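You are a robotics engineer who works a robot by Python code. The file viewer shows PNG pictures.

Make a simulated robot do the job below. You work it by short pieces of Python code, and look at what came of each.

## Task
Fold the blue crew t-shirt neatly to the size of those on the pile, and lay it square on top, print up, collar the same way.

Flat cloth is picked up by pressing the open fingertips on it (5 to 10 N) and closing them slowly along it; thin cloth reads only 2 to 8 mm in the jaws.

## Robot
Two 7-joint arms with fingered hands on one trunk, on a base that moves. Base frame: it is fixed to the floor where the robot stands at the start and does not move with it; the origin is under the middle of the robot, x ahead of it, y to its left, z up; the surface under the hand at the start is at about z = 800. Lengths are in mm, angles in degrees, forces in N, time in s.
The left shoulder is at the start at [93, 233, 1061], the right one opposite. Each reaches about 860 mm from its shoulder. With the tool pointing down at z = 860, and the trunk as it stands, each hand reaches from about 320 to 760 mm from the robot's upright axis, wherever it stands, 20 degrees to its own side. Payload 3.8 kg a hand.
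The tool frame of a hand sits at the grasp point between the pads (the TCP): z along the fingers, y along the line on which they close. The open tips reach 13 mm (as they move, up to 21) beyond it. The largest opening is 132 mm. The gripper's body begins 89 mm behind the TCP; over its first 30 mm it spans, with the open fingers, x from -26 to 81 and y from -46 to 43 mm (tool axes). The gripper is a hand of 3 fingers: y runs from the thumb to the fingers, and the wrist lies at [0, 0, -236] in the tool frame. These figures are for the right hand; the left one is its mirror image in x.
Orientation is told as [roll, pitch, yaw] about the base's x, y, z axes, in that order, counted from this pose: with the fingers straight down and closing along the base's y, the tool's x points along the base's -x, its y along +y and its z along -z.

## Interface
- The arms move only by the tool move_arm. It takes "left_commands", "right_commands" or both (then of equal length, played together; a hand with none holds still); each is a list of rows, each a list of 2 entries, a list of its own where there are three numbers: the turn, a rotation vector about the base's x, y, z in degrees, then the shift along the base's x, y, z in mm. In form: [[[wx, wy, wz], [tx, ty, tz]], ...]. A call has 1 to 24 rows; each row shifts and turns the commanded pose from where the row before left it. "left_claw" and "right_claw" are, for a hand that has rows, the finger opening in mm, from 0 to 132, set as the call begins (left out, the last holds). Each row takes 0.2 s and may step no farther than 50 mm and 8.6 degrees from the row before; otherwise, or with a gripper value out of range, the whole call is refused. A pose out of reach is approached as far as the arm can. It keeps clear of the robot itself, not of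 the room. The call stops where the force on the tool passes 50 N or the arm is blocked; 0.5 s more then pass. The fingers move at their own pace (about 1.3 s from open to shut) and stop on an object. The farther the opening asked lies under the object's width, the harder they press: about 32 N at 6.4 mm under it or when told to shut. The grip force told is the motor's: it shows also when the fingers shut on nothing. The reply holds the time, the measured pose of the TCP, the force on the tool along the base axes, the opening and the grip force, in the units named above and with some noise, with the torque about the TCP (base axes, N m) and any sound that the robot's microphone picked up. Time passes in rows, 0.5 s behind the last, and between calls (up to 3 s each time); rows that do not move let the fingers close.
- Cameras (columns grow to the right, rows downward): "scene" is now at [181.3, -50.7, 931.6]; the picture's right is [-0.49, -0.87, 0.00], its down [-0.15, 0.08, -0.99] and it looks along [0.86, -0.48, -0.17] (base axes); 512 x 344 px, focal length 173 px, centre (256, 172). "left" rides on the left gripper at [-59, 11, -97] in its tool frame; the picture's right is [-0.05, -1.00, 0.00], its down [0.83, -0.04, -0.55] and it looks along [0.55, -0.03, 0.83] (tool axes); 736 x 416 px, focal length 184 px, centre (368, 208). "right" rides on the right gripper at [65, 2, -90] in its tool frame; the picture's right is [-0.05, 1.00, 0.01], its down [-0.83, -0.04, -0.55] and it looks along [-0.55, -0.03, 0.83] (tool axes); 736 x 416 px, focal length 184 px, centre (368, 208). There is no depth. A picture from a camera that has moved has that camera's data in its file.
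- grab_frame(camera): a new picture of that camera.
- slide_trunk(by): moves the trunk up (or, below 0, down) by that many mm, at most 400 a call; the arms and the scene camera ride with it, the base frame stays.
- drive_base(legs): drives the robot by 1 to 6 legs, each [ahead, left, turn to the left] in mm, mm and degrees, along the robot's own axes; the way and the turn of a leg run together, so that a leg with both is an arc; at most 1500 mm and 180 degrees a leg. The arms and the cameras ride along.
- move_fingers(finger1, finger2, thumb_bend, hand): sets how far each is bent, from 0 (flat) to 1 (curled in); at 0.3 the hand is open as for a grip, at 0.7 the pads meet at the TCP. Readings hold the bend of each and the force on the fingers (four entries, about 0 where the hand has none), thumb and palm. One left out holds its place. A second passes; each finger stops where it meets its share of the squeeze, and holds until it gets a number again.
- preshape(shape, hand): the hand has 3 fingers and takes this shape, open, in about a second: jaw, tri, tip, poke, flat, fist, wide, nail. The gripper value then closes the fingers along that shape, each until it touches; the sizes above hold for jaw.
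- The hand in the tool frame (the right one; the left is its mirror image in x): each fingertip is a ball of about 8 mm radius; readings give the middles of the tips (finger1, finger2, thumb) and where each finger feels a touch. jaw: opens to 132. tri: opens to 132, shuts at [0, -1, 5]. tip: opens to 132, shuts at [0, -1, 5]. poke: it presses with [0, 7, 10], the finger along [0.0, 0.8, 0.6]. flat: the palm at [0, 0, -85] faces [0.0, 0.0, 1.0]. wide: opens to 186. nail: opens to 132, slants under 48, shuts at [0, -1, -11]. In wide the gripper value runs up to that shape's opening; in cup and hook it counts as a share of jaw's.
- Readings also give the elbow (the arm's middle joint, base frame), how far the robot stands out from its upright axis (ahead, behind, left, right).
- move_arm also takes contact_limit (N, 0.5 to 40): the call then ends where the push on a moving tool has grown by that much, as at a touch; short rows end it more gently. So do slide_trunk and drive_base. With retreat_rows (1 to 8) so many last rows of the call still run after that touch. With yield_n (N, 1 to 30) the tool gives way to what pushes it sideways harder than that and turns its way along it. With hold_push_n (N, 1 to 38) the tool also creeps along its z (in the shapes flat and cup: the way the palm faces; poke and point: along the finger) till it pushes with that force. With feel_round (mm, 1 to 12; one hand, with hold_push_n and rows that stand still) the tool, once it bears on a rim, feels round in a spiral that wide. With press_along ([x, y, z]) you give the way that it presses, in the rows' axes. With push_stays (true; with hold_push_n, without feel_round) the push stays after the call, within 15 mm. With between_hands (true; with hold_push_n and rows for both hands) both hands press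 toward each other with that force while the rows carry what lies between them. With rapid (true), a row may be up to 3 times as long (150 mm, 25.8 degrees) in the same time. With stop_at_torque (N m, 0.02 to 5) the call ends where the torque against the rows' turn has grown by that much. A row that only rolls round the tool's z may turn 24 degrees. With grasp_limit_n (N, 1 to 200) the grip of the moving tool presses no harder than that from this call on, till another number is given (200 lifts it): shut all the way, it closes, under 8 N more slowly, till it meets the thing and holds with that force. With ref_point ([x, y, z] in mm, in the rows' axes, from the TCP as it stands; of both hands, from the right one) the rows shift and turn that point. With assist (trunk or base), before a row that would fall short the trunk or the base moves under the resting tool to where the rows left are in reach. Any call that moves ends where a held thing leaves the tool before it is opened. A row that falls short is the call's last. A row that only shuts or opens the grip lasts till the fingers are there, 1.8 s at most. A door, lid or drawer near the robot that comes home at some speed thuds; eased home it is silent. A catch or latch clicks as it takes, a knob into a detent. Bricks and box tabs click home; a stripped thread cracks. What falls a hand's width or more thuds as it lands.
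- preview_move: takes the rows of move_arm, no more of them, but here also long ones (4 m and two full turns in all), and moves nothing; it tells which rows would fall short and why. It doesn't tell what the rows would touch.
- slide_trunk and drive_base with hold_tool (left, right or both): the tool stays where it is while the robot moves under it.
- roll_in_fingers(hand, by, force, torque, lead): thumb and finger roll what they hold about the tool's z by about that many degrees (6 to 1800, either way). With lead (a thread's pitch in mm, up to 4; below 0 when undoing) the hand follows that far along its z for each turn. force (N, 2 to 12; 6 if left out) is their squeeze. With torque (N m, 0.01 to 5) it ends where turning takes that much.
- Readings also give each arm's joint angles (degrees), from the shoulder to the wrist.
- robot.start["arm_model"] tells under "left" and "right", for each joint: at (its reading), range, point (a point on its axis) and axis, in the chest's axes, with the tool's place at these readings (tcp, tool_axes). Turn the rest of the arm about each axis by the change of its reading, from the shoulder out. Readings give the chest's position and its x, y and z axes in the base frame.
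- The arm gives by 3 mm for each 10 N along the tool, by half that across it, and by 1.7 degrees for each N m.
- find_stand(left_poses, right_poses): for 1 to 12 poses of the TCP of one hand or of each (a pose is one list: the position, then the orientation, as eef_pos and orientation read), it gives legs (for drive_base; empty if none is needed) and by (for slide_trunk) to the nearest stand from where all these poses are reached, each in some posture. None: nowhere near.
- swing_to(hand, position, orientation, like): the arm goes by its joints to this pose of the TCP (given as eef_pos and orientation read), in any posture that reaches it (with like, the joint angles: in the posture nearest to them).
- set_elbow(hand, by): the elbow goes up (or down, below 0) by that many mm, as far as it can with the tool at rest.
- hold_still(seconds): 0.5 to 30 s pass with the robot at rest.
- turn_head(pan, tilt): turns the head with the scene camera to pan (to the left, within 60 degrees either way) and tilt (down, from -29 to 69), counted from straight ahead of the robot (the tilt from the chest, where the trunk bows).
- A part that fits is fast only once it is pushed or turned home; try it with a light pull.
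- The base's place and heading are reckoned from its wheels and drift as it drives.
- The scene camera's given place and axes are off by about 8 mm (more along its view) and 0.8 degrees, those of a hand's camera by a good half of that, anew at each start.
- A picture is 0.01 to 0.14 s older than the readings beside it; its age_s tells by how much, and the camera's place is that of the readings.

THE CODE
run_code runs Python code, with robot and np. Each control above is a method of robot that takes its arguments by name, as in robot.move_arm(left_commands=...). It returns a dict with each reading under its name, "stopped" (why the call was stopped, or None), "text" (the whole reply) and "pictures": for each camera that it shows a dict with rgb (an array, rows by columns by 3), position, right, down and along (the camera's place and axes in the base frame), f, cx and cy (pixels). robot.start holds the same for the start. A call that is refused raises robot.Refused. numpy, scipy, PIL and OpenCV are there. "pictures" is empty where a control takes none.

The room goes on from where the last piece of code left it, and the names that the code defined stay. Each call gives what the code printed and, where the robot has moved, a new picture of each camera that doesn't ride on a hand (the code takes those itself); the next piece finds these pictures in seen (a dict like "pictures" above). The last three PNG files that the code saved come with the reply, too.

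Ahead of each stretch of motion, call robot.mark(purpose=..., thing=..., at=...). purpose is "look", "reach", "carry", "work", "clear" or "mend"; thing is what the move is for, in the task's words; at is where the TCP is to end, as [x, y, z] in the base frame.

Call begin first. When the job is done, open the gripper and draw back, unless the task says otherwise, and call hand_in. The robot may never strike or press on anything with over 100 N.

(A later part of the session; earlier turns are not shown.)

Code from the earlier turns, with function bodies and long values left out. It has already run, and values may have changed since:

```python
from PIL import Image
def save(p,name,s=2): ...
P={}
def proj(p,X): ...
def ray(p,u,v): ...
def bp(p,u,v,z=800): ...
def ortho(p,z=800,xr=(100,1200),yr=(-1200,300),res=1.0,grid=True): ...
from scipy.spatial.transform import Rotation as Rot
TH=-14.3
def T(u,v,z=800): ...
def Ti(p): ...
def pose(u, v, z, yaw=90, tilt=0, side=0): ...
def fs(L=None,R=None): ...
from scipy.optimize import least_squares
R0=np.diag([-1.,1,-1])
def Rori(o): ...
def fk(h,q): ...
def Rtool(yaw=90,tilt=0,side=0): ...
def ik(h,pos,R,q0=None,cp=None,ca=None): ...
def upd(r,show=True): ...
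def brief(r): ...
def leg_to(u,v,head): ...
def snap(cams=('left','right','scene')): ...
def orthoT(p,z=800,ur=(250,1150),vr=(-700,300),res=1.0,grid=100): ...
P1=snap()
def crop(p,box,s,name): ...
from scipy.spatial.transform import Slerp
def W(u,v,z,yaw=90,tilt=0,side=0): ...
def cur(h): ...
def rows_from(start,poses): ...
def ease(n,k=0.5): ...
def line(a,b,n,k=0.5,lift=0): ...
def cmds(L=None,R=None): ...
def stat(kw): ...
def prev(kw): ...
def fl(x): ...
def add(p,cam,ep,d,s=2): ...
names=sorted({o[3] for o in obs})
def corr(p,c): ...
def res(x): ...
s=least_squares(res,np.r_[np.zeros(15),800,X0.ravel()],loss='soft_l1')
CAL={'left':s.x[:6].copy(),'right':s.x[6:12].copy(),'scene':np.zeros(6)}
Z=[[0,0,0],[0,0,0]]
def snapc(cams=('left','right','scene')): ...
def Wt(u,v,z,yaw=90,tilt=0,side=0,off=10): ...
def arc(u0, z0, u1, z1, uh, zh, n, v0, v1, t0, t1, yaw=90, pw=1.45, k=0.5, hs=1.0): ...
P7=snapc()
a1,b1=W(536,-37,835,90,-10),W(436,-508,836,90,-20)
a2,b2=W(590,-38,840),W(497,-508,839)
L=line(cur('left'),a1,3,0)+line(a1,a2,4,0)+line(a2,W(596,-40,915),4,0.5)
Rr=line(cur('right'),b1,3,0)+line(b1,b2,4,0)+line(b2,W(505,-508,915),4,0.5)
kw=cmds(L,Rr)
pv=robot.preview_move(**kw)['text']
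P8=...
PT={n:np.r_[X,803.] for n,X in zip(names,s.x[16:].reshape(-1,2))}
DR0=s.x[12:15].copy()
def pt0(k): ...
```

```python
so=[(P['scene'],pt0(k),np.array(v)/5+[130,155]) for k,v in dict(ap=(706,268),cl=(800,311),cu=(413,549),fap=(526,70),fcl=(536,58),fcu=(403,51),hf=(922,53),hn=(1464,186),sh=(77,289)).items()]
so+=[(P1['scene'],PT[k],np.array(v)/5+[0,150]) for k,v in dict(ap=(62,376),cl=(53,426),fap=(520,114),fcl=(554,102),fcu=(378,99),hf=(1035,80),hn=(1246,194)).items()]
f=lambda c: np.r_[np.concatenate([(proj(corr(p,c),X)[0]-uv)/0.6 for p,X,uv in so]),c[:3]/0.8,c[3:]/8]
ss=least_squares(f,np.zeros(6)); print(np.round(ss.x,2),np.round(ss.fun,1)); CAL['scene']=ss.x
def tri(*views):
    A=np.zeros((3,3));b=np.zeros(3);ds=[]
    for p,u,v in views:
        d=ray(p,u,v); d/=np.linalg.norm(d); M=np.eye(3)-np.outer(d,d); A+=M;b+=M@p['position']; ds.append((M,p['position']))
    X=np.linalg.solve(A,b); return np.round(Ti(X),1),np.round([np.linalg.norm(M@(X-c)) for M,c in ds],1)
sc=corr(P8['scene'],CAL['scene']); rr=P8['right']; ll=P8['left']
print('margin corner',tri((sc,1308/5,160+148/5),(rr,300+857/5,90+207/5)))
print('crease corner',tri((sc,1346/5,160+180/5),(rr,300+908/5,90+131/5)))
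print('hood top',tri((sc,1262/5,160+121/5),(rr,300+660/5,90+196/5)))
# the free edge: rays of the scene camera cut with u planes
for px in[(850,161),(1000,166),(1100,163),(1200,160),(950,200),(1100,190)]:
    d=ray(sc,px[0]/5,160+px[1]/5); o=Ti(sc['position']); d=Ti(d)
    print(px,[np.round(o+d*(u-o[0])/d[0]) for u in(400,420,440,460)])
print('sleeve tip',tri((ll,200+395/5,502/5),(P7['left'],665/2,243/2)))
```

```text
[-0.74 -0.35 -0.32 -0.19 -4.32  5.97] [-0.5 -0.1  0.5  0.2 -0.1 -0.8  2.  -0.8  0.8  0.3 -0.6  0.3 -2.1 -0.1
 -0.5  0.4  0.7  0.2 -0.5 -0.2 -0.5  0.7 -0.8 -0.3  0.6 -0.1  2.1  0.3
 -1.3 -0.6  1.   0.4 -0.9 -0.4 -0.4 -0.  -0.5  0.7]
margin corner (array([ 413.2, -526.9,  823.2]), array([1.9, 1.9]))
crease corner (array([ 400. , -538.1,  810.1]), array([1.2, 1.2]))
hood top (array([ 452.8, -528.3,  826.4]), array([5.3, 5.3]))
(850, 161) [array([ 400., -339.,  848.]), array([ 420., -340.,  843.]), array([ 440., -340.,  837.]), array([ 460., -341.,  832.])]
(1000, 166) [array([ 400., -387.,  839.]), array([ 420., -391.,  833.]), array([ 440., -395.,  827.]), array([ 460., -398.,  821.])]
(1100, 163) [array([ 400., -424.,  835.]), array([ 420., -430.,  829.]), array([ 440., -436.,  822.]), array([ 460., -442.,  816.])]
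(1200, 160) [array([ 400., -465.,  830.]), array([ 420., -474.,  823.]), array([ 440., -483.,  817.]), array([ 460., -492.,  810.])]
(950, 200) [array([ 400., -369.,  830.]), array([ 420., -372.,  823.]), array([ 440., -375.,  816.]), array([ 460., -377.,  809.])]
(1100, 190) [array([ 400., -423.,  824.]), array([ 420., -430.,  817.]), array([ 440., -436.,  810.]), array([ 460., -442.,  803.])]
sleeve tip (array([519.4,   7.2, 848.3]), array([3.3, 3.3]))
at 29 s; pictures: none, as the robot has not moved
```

```python
from scipy.interpolate import PchipInterpolator
def Wf(u,v,z,yaw=90,tilt=0,side=0,pt=(0,24,4.7)):
    p,R=W(u,v,z,yaw,tilt,side); return (p-R.as_matrix()@R0@np.array(pt,float),R)
def spl(h,keys,start=None):
    # keys: list of (row index, pose); smooth path through them
    ps=[cur(h) if start is None else start]+[k[1] for k in keys]; t=[0]+[k[0] for k in keys]
    f=PchipInterpolator(t,np.array([p[0] for p in ps])); sl=Slerp(t,Rot.concatenate([p[1] for p in ps]))
    return [(f(i),sl(i)) for i in range(1,t[-1]+1)]
L=spl('left',[(5,Wf(482,-18,850,90,22)),(7,Wf(484,-15,822,90,25)),(10,Wf(511,-15,821,90,25)),(12,Wf(530,-15,833,90,25)),(14,Wf(555,-15,841,90,25)),(16,Wf(582,-15,835,90,25)),(18,Wf(608,-15,826,90,25)),(20,Wf(618,-18,845,90,20)),(23,W(605,-40,915))])
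Rr=spl('right',[(5,Wf(415,-390,855,90,22)),(7,Wf(418,-385,826,90,25)),(10,Wf(446,-390,824,90,25)),(12,Wf(460,-412,834,90,25)),(14,Wf(470,-452,837,90,25)),(16,Wf(479,-492,836,90,25)),(18,Wf(496,-522,830,90,25)),(20,Wf(510,-525,850,90,20)),(23,W(530,-512,915))])
kw=cmds(L,Rr); stat(kw); pv=robot.preview_move(**kw)['text']; print(pv)
if 'short' not in pv:
    robot.mark(purpose='mend',thing='blue crew t-shirt: turn the sleeve tip and hem corner flat',at=fl(Rr[17][0]))
    r=upd(robot.move_arm(**kw))
    P9=snapc()
    for c,n in(('left','a'),('right','b')): Image.fromarray(orthoT(P9[c],z=806,ur=(300,1000),vr=(-650,250),res=0.65,grid=50)).save(n+'.png')
    crop(P9['scene'],(0,160,290,260),5,'c.png')
```

```text
left_commands 23 max turn 6.7 max step 32.5
right_commands 23 max turn 6.7 max step 43.8
every row is in reach
left fingertips at the last pose, as now bent (base frame): [[555.0, -169.0, 910.0], [549.0, -193.0, 910.0], [601.0, -194.0, 911.0]]
right fingertips at the last pose, as now bent (base frame): [[360.0, -632.0, 910.0], [366.0, -609.0, 910.0], [412.0, -633.0, 911.0]]
t 34.5 stopped None base [-160.0, -240.3, -14.8]
  left uvz [603.7 -39.7 915.2] ori [0.1, -0.2, 75.7] F [0.3, 0.7, 0.0] w 34.4 g 0.1 q [124  43 -78  32 -85  98  17]
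  right uvz [ 529.7 -511.1  915.6] ori [-0.3, -0.1, 75.5] F [-0.3, -0.2, -0.5] w 33.9 g 0.1 q [128  62 -91  70 -73  89  35]
at 35 s; pictures: scene, a.png, b.png, c.png
```

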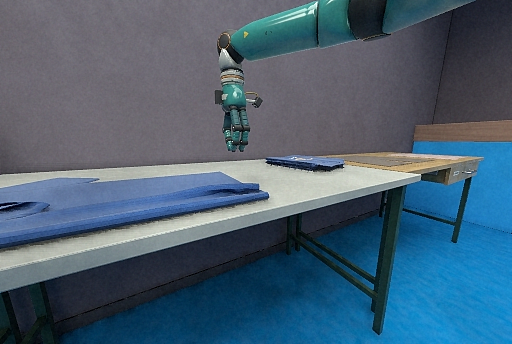

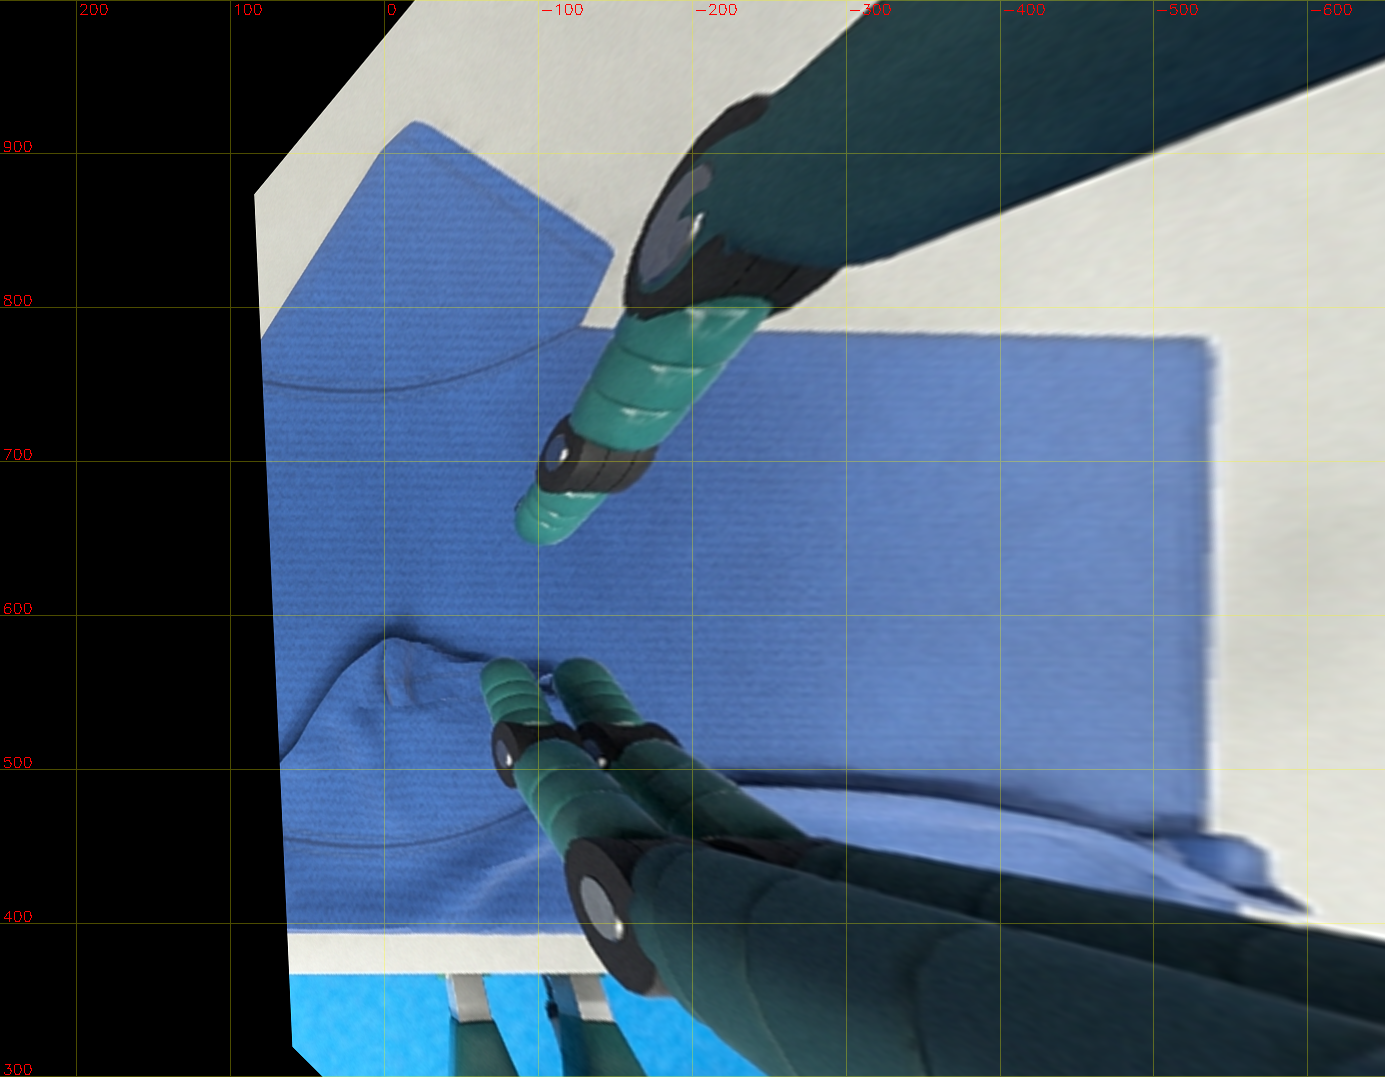

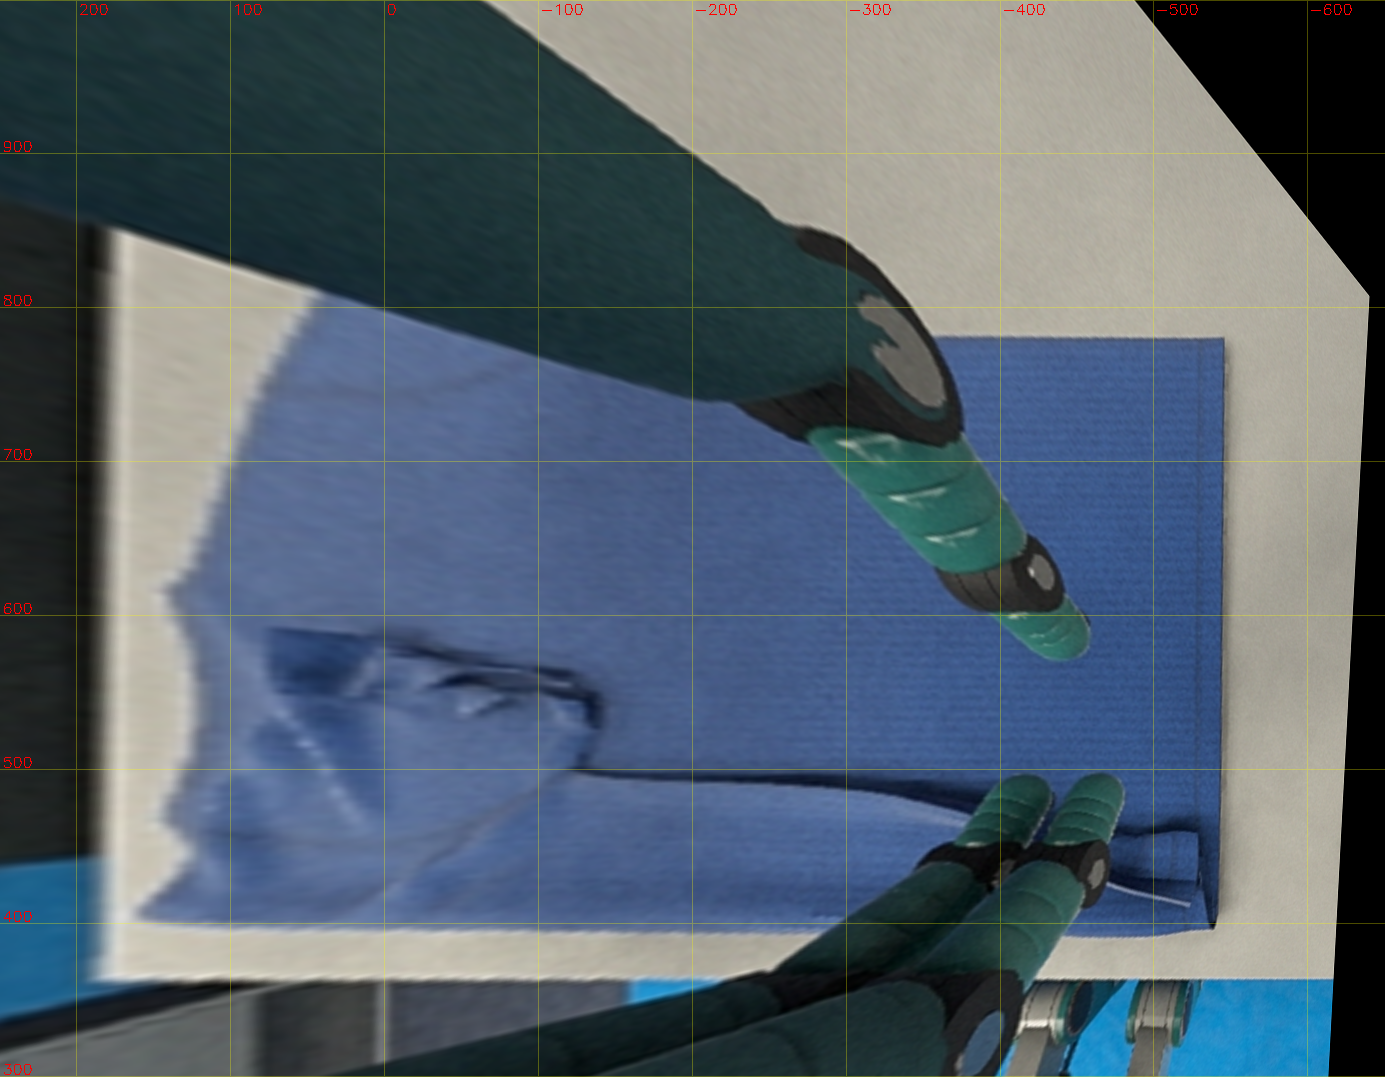

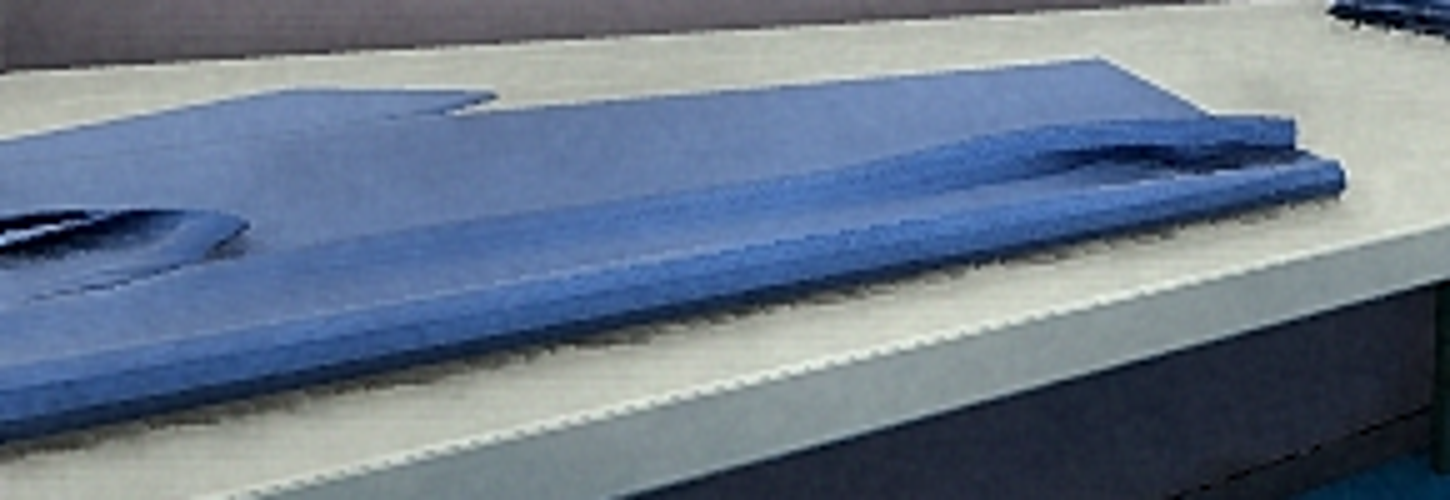

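```python
P9b=snapc()
crop(P9b['left'],(230,20,450,240),6,'a.png'); crop(P9b['right'],(330,90,520,330),5,'b.png'); crop(P9b['scene'],(0,160,290,260),5,'c.png')
```

```text
at 35 s; pictures: a.png, b.png, c.png
```

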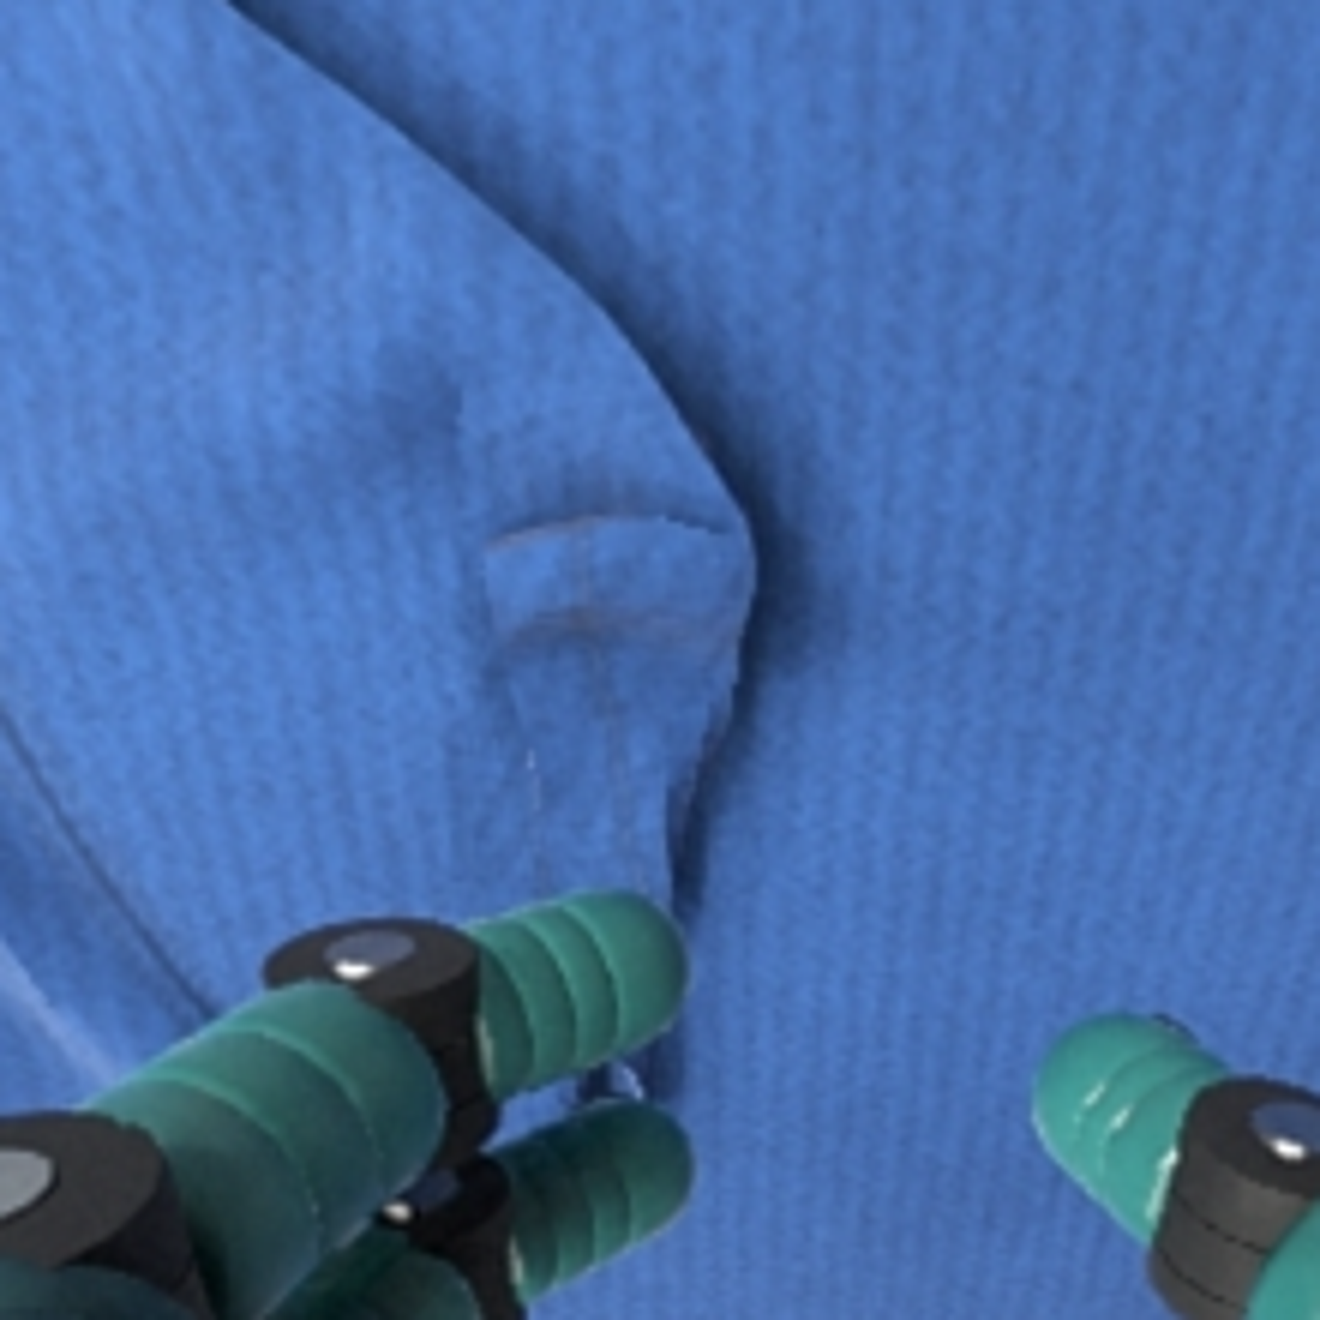

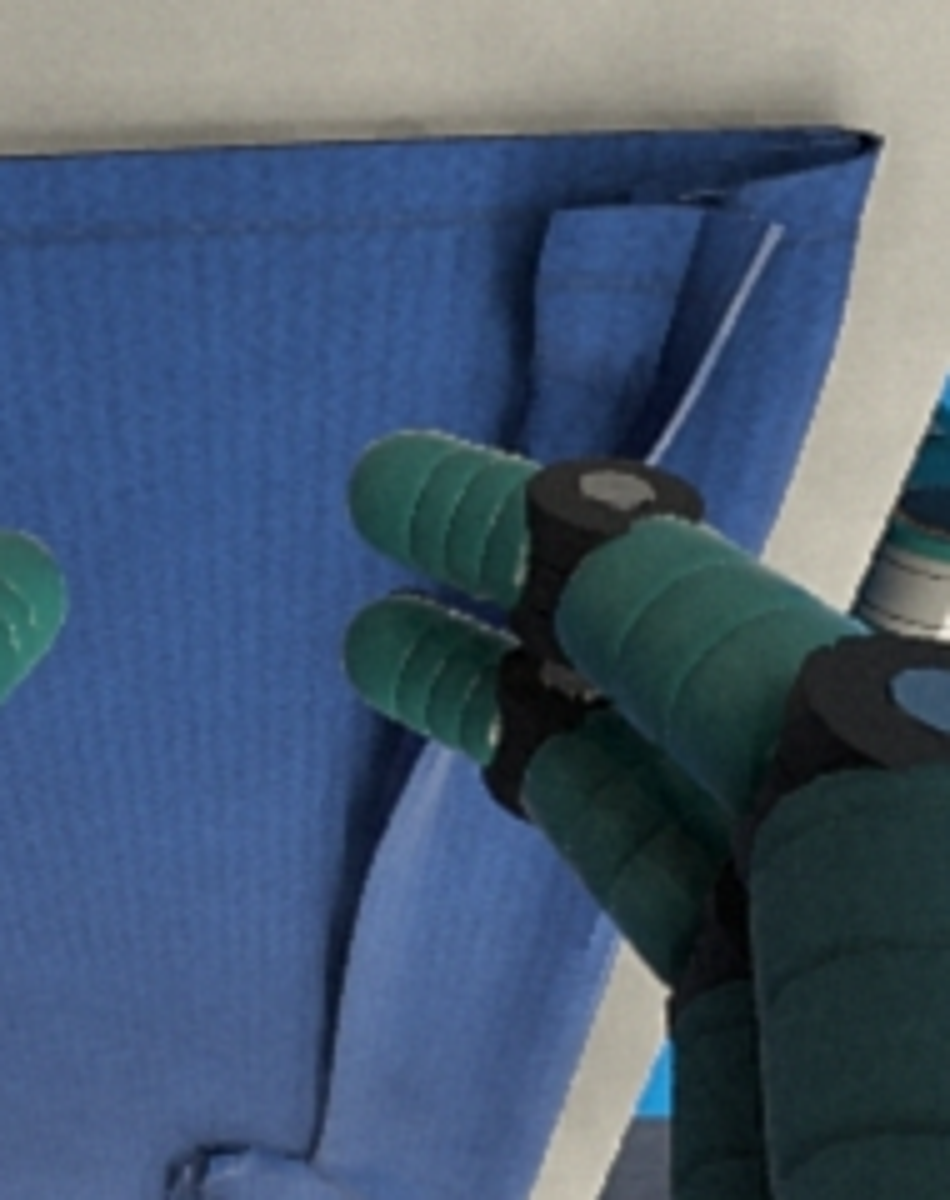

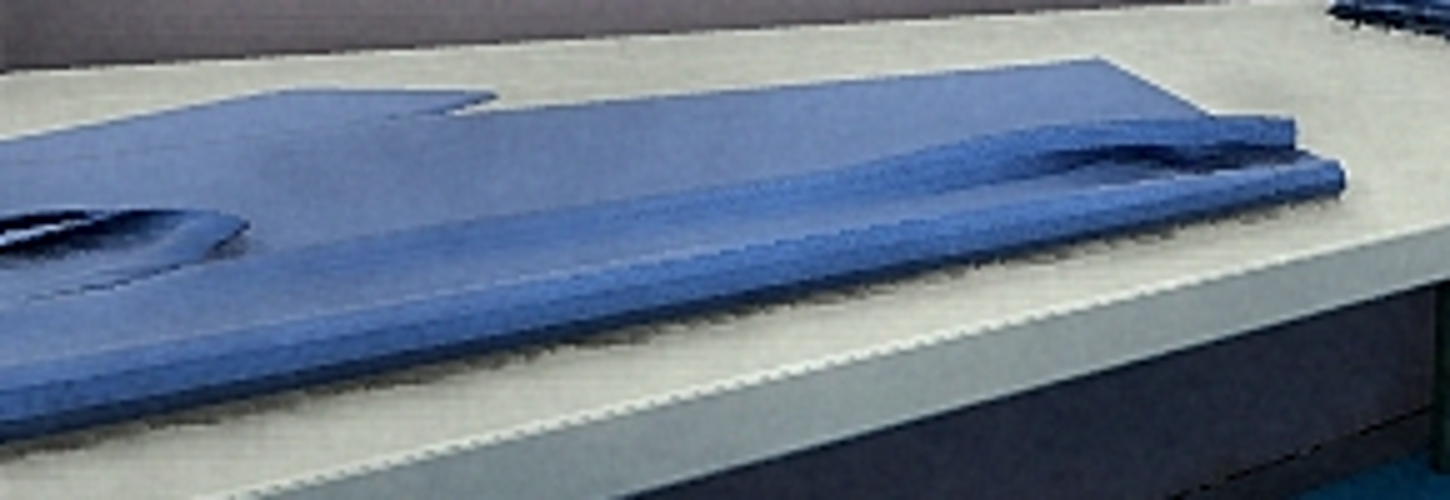

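```python
sc,rr,ll=P9b['scene'],P9b['right'],P9b['left']
print('corner top',tri((sc,1295/5,160+118/5),(rr,330+778/5,90+227/5)))
print('corner foot',tri((sc,1295/5,160+148/5),(rr,330+700/5,90+207/5)))
for z in(830,836,842): print(z,np.round(Ti(bp(rr,330+778/5,90+227/5,z))),np.round(Ti(bp(rr,330+650/5,90+462/5,z))))
for z in(815,822,830): print(z,[np.round(Ti(bp(ll,230+a/6,20+b/6,z))) for a,b in[(750,530),(487,548),(535,780),(668,850)]])
```

```text
corner top (array([ 428.6, -528.4,  833.2]), array([1.5, 1.5]))
corner foot (array([ 434.3, -530.1,  816.8]), array([0.1, 0.1]))
830 [ 426. -529.  830.] [ 438. -482.  830.]
836 [ 429. -530.  836.] [ 441. -485.  836.]
842 [ 433. -532.  842.] [ 445. -488.  842.]
815 [array([585.,   1., 815.]), array([544.,  -3., 815.]), array([548., -39., 815.]), array([571., -50., 815.])]
822 [array([586.,   1., 822.]), array([546.,  -3., 822.]), array([550., -37., 822.]), array([572., -48., 822.])]
830 [array([586.,   2., 830.]), array([548.,  -2., 830.]), array([552., -34., 830.]), array([573., -45., 830.])]
at 35 s; pictures: none, as the robot has not moved
```

```python
robot.mark(purpose='mend',thing='blue crew t-shirt: draw out the pleats at hem corner and cuff',at=fl(T(492,-512,829)))
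L=spl('left',[(5,Wf(526,-28,846,90,24)),(8,Wf(526,-28,821,90,25))])
Rr=spl('right',[(5,W(434,-511,862)),(8,W(433,-511,830.5))])
r=upd(robot.move_arm(**cmds(L,Rr)))
Pm=snapc(('left','right'))
r=upd(robot.move_arm(right_commands=[Z]*3,right_claw=0,grasp_limit_n=9))
print(r['right_fingertips'])
Pn=snapc(('right',))
crop(Pm['left'],(230,80,470,300),5,'a.png'); crop(Pm['right'],(270,100,490,300),5,'b.png'); crop(Pn['right'],(270,100,490,300),5,'c.png')
```

```text
t 36.7 stopped None base [-159.9, -240.4, -14.8]
  left uvz [546.4 -27.5 835.7] ori [-24.7, 0.1, 75.5] F [0.2, 0.6, 0.1] w 34.4 g 0.0 q [ 110   74  -81   99 -104   67   55]
  right uvz [ 433.3 -511.4  830. ] ori [0.1, 0.2, 75.9] F [-0.3, 0.1, -0.1] w 33.9 g 0.0 q [122  74 -94 102 -79  77  51]
t 38.0 stopped None base [-159.9, -240.4, -14.8]
  left uvz [546.2 -27.5 835.8] ori [-24.7, 0.2, 75.5] F [0.5, 0.5, 0.0] w 34.4 g 0.0 q [ 110   74  -81   99 -104   67   55]
  right uvz [ 433.3 -511.5  830.2] ori [0.1, 0.2, 75.8] F [-0.3, -0.2, 0.0] w 0.9 g 0.0 q [122  74 -94 102 -79  77  51]
[[12.0, 11.6, 5.0], [-12.6, 10.3, 5.4], [0.7, -8.4, 4.1]]
at 38 s; pictures: scene, a.png, b.png, c.png
```

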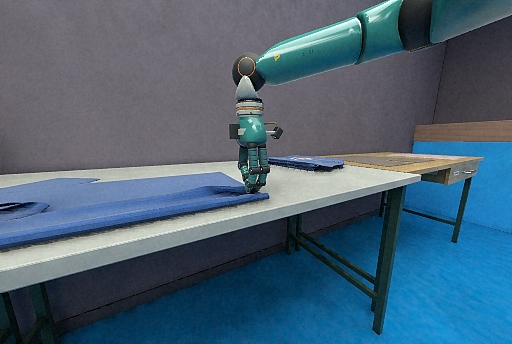

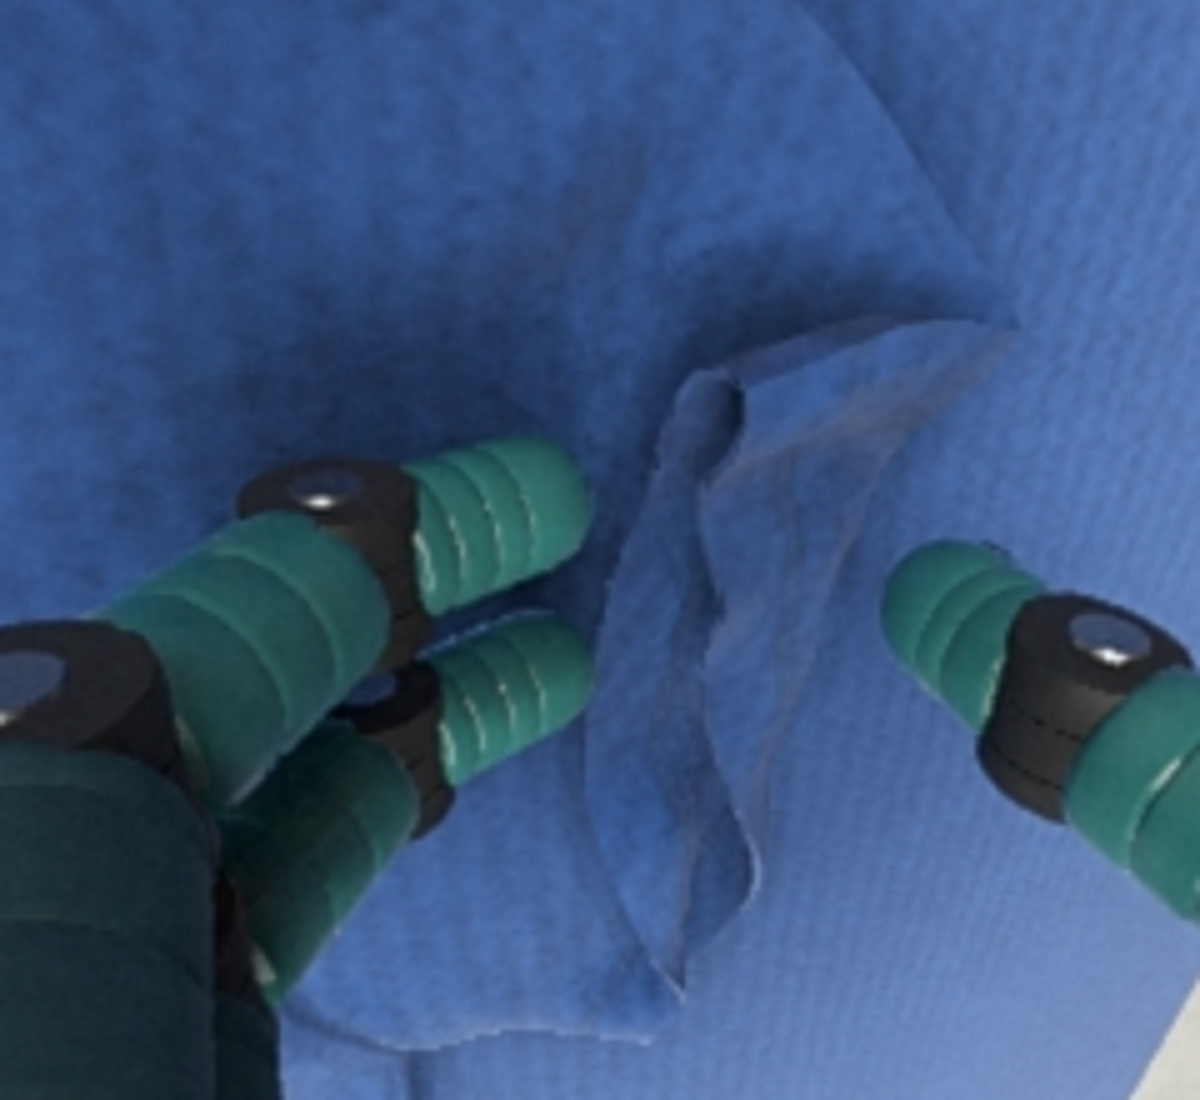

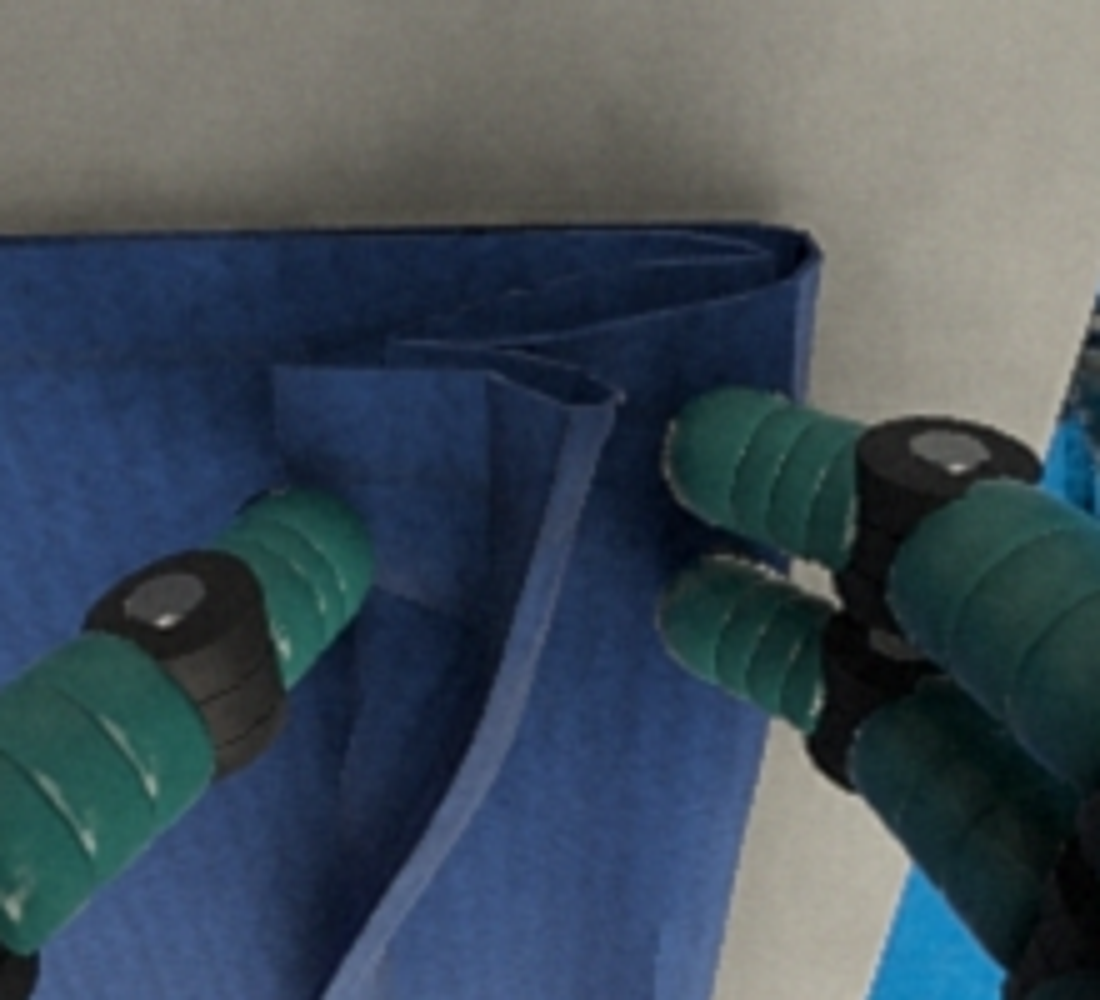

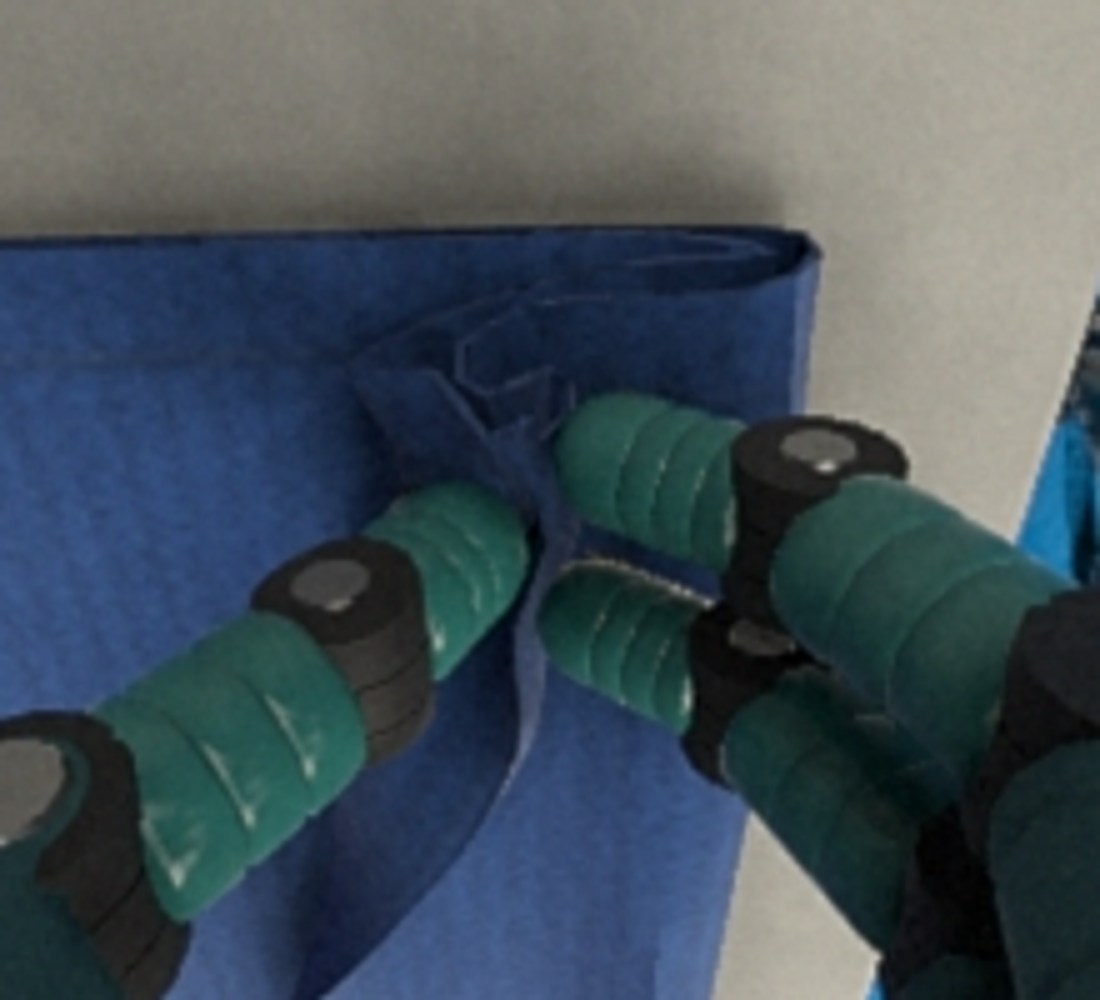

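```python
L=spl('left',[(3,Wf(562,-30,821,90,25)),(6,Wf(605,-34,819,90,25)),(8,Wf(630,-38,819,90,25))])
Rr=spl('right',[(4,W(458,-513,834,90,-10)),(8,W(484,-514,828,90,-22))])
r=upd(robot.move_arm(**cmds(L,Rr)))
Pm=snapc()
crop(Pm['left'],(200,40,470,300),5,'a.png'); crop(Pm['right'],(270,100,490,300),5,'b.png'); crop(Pm['scene'],(0,160,290,260),5,'c.png')
```

```text
t 40.8 stopped None base [-159.9, -240.4, -14.8]
  left uvz [650.1 -38.5 833.6] ori [-25.2, -0.1, 75.9] F [0.1, 0.5, 0.4] w 34.4 g 0.1 q [ 111   57  -79   67 -100   66   39]
  right uvz [ 483.9 -514.   828. ] ori [21.9, -0.1, 75.8] F [-0.5, -0.3, -0.2] w 0.0 g 8.6 q [119  52 -94  56 -64 100  27]
at 41 s; pictures: scene, a.png, b.png, c.png
```

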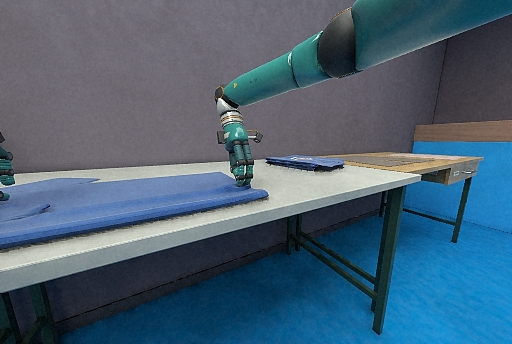

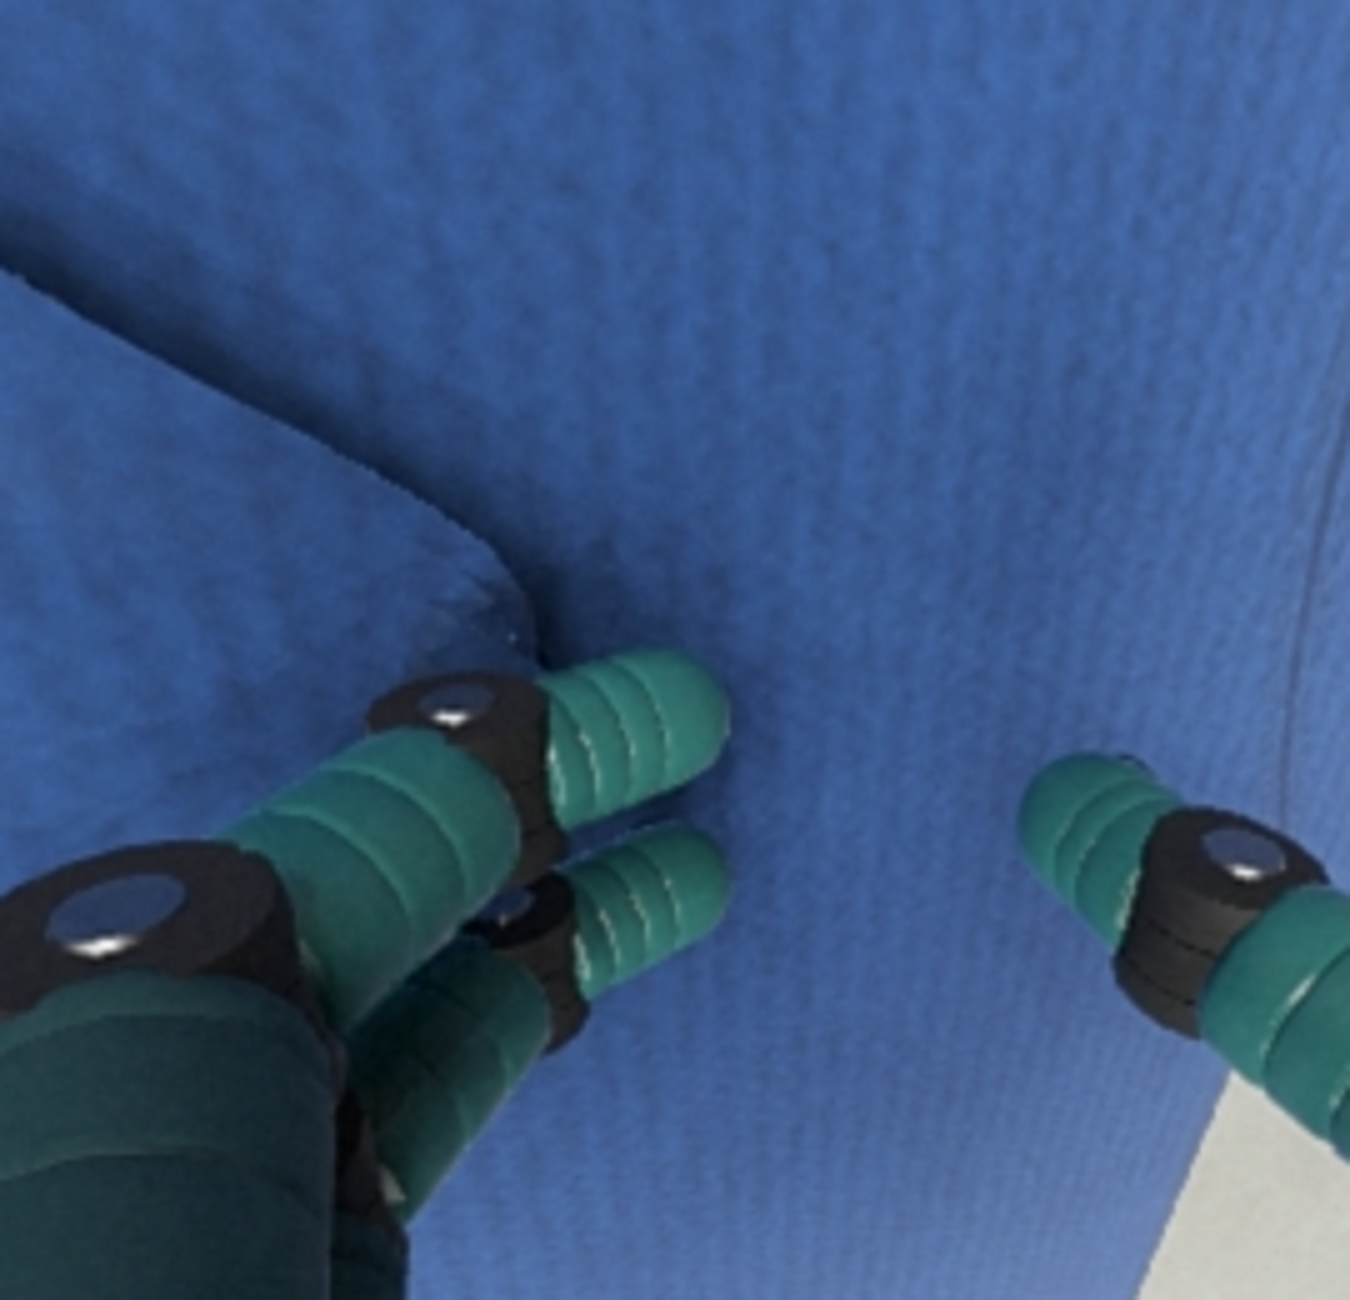

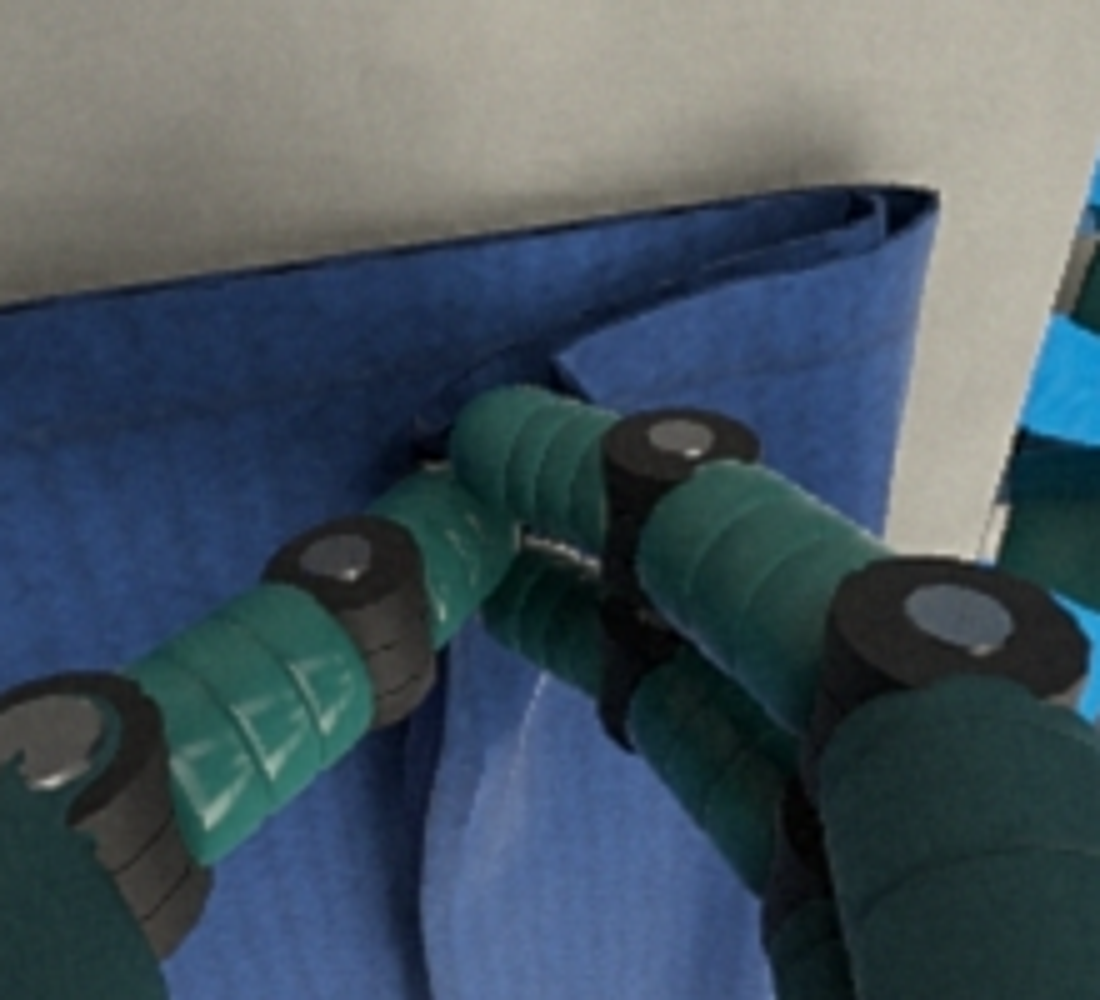

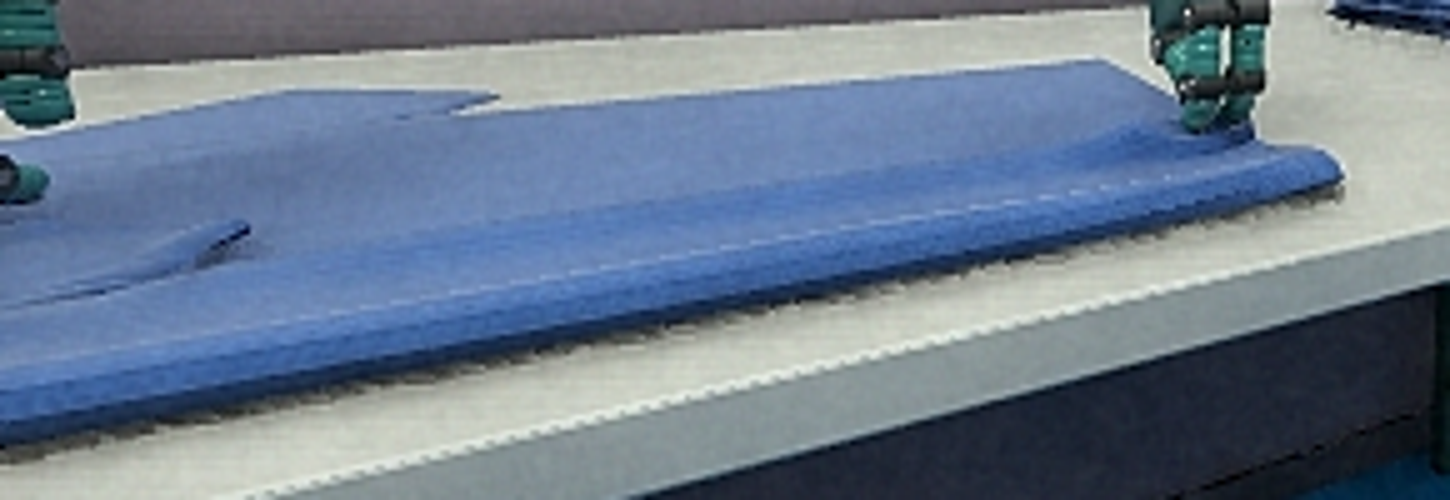

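```python
robot.mark(purpose='clear',thing='blue crew t-shirt',at=fl(T(500,-512,900)))
L=spl('left',[(3,Wf(625,-38,850,90,22)),(11,W(596,-40,900))])
Rr=spl('right',[(3,W(484,-514,831,90,-4)),(5,Wf(478,-512,822,90,8,pt=(0,22,4.7))),(8,Wf(520,-512,821,90,12,pt=(0,22,4.7))),(11,W(545,-514,900))])
kw=cmds(L,Rr); stat(kw); pv=robot.preview_move(**kw)['text']; print(pv)
if 'short' not in pv:
    r=upd(robot.move_arm(**kw,left_claw=30,right_claw=30))
    Pq=snapc()
    robot.mark(purpose='reach',thing='blue crew t-shirt, far sleeve and far hem corner',at=fl(T(884,-40,815)))
    r=upd(robot.drive_base(legs=[leg_to(188,-276,TH)]))
    P10=snapc()
    Image.fromarray(orthoT(Pq['right'],z=806,ur=(300,1000),vr=(-650,250),res=0.65,grid=50)).save('c.png')
    for c,n in(('left','a'),('right','b')): Image.fromarray(orthoT(P10[c],z=804,ur=(300,1000),vr=(-650,250),res=0.65,grid=50)).save(n+'.png')
```

```text
left_commands 11 max turn 2.8 max step 11.3
right_commands 11 max turn 6.0 max step 33.5
every row is in reach
left fingertips at the last pose, as now bent (base frame): [[546.0, -167.0, 895.0], [540.0, -191.0, 894.0], [593.0, -192.0, 896.0]]
right fingertips at the last pose, as now bent (base frame): [[393.0, -643.0, 895.0], [398.0, -619.0, 893.0], [405.0, -633.0, 895.0]]
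t 43.6 stopped None base [-160.0, -240.4, -14.8]
  left uvz [595.4 -40.  899.8] ori [0.0, 0.0, 75.4] F [0.0, 0.3, -0.4] w 30.9 g 0.1 q [121  47 -77  41 -85  96  21]
  right uvz [ 544.9 -513.3  900.5] ori [0.0, -0.1, 75.9] F [-0.6, 0.3, -0.6] w 30.2 g 0.0 q [126  59 -90  65 -74  89  32]
t 45.9 stopped None base [116.7, -311.1, -14.2]
  left uvz [879.5 -34.7 899.5] ori [0.0, 0.0, 76.0] F [-0.1, 0.0, 0.2] w 30.9 g 0.1 q [121  47 -77  41 -85  96  21]
  right uvz [ 833.4 -509.   900. ] ori [0.0, 0.0, 76.4] F [-0.3, -0.1, -0.1] w 30.2 g 0.0 q [126  59 -90  65 -74  89  32]
at 46 s; pictures: scene, c.png, a.png, b.png
```

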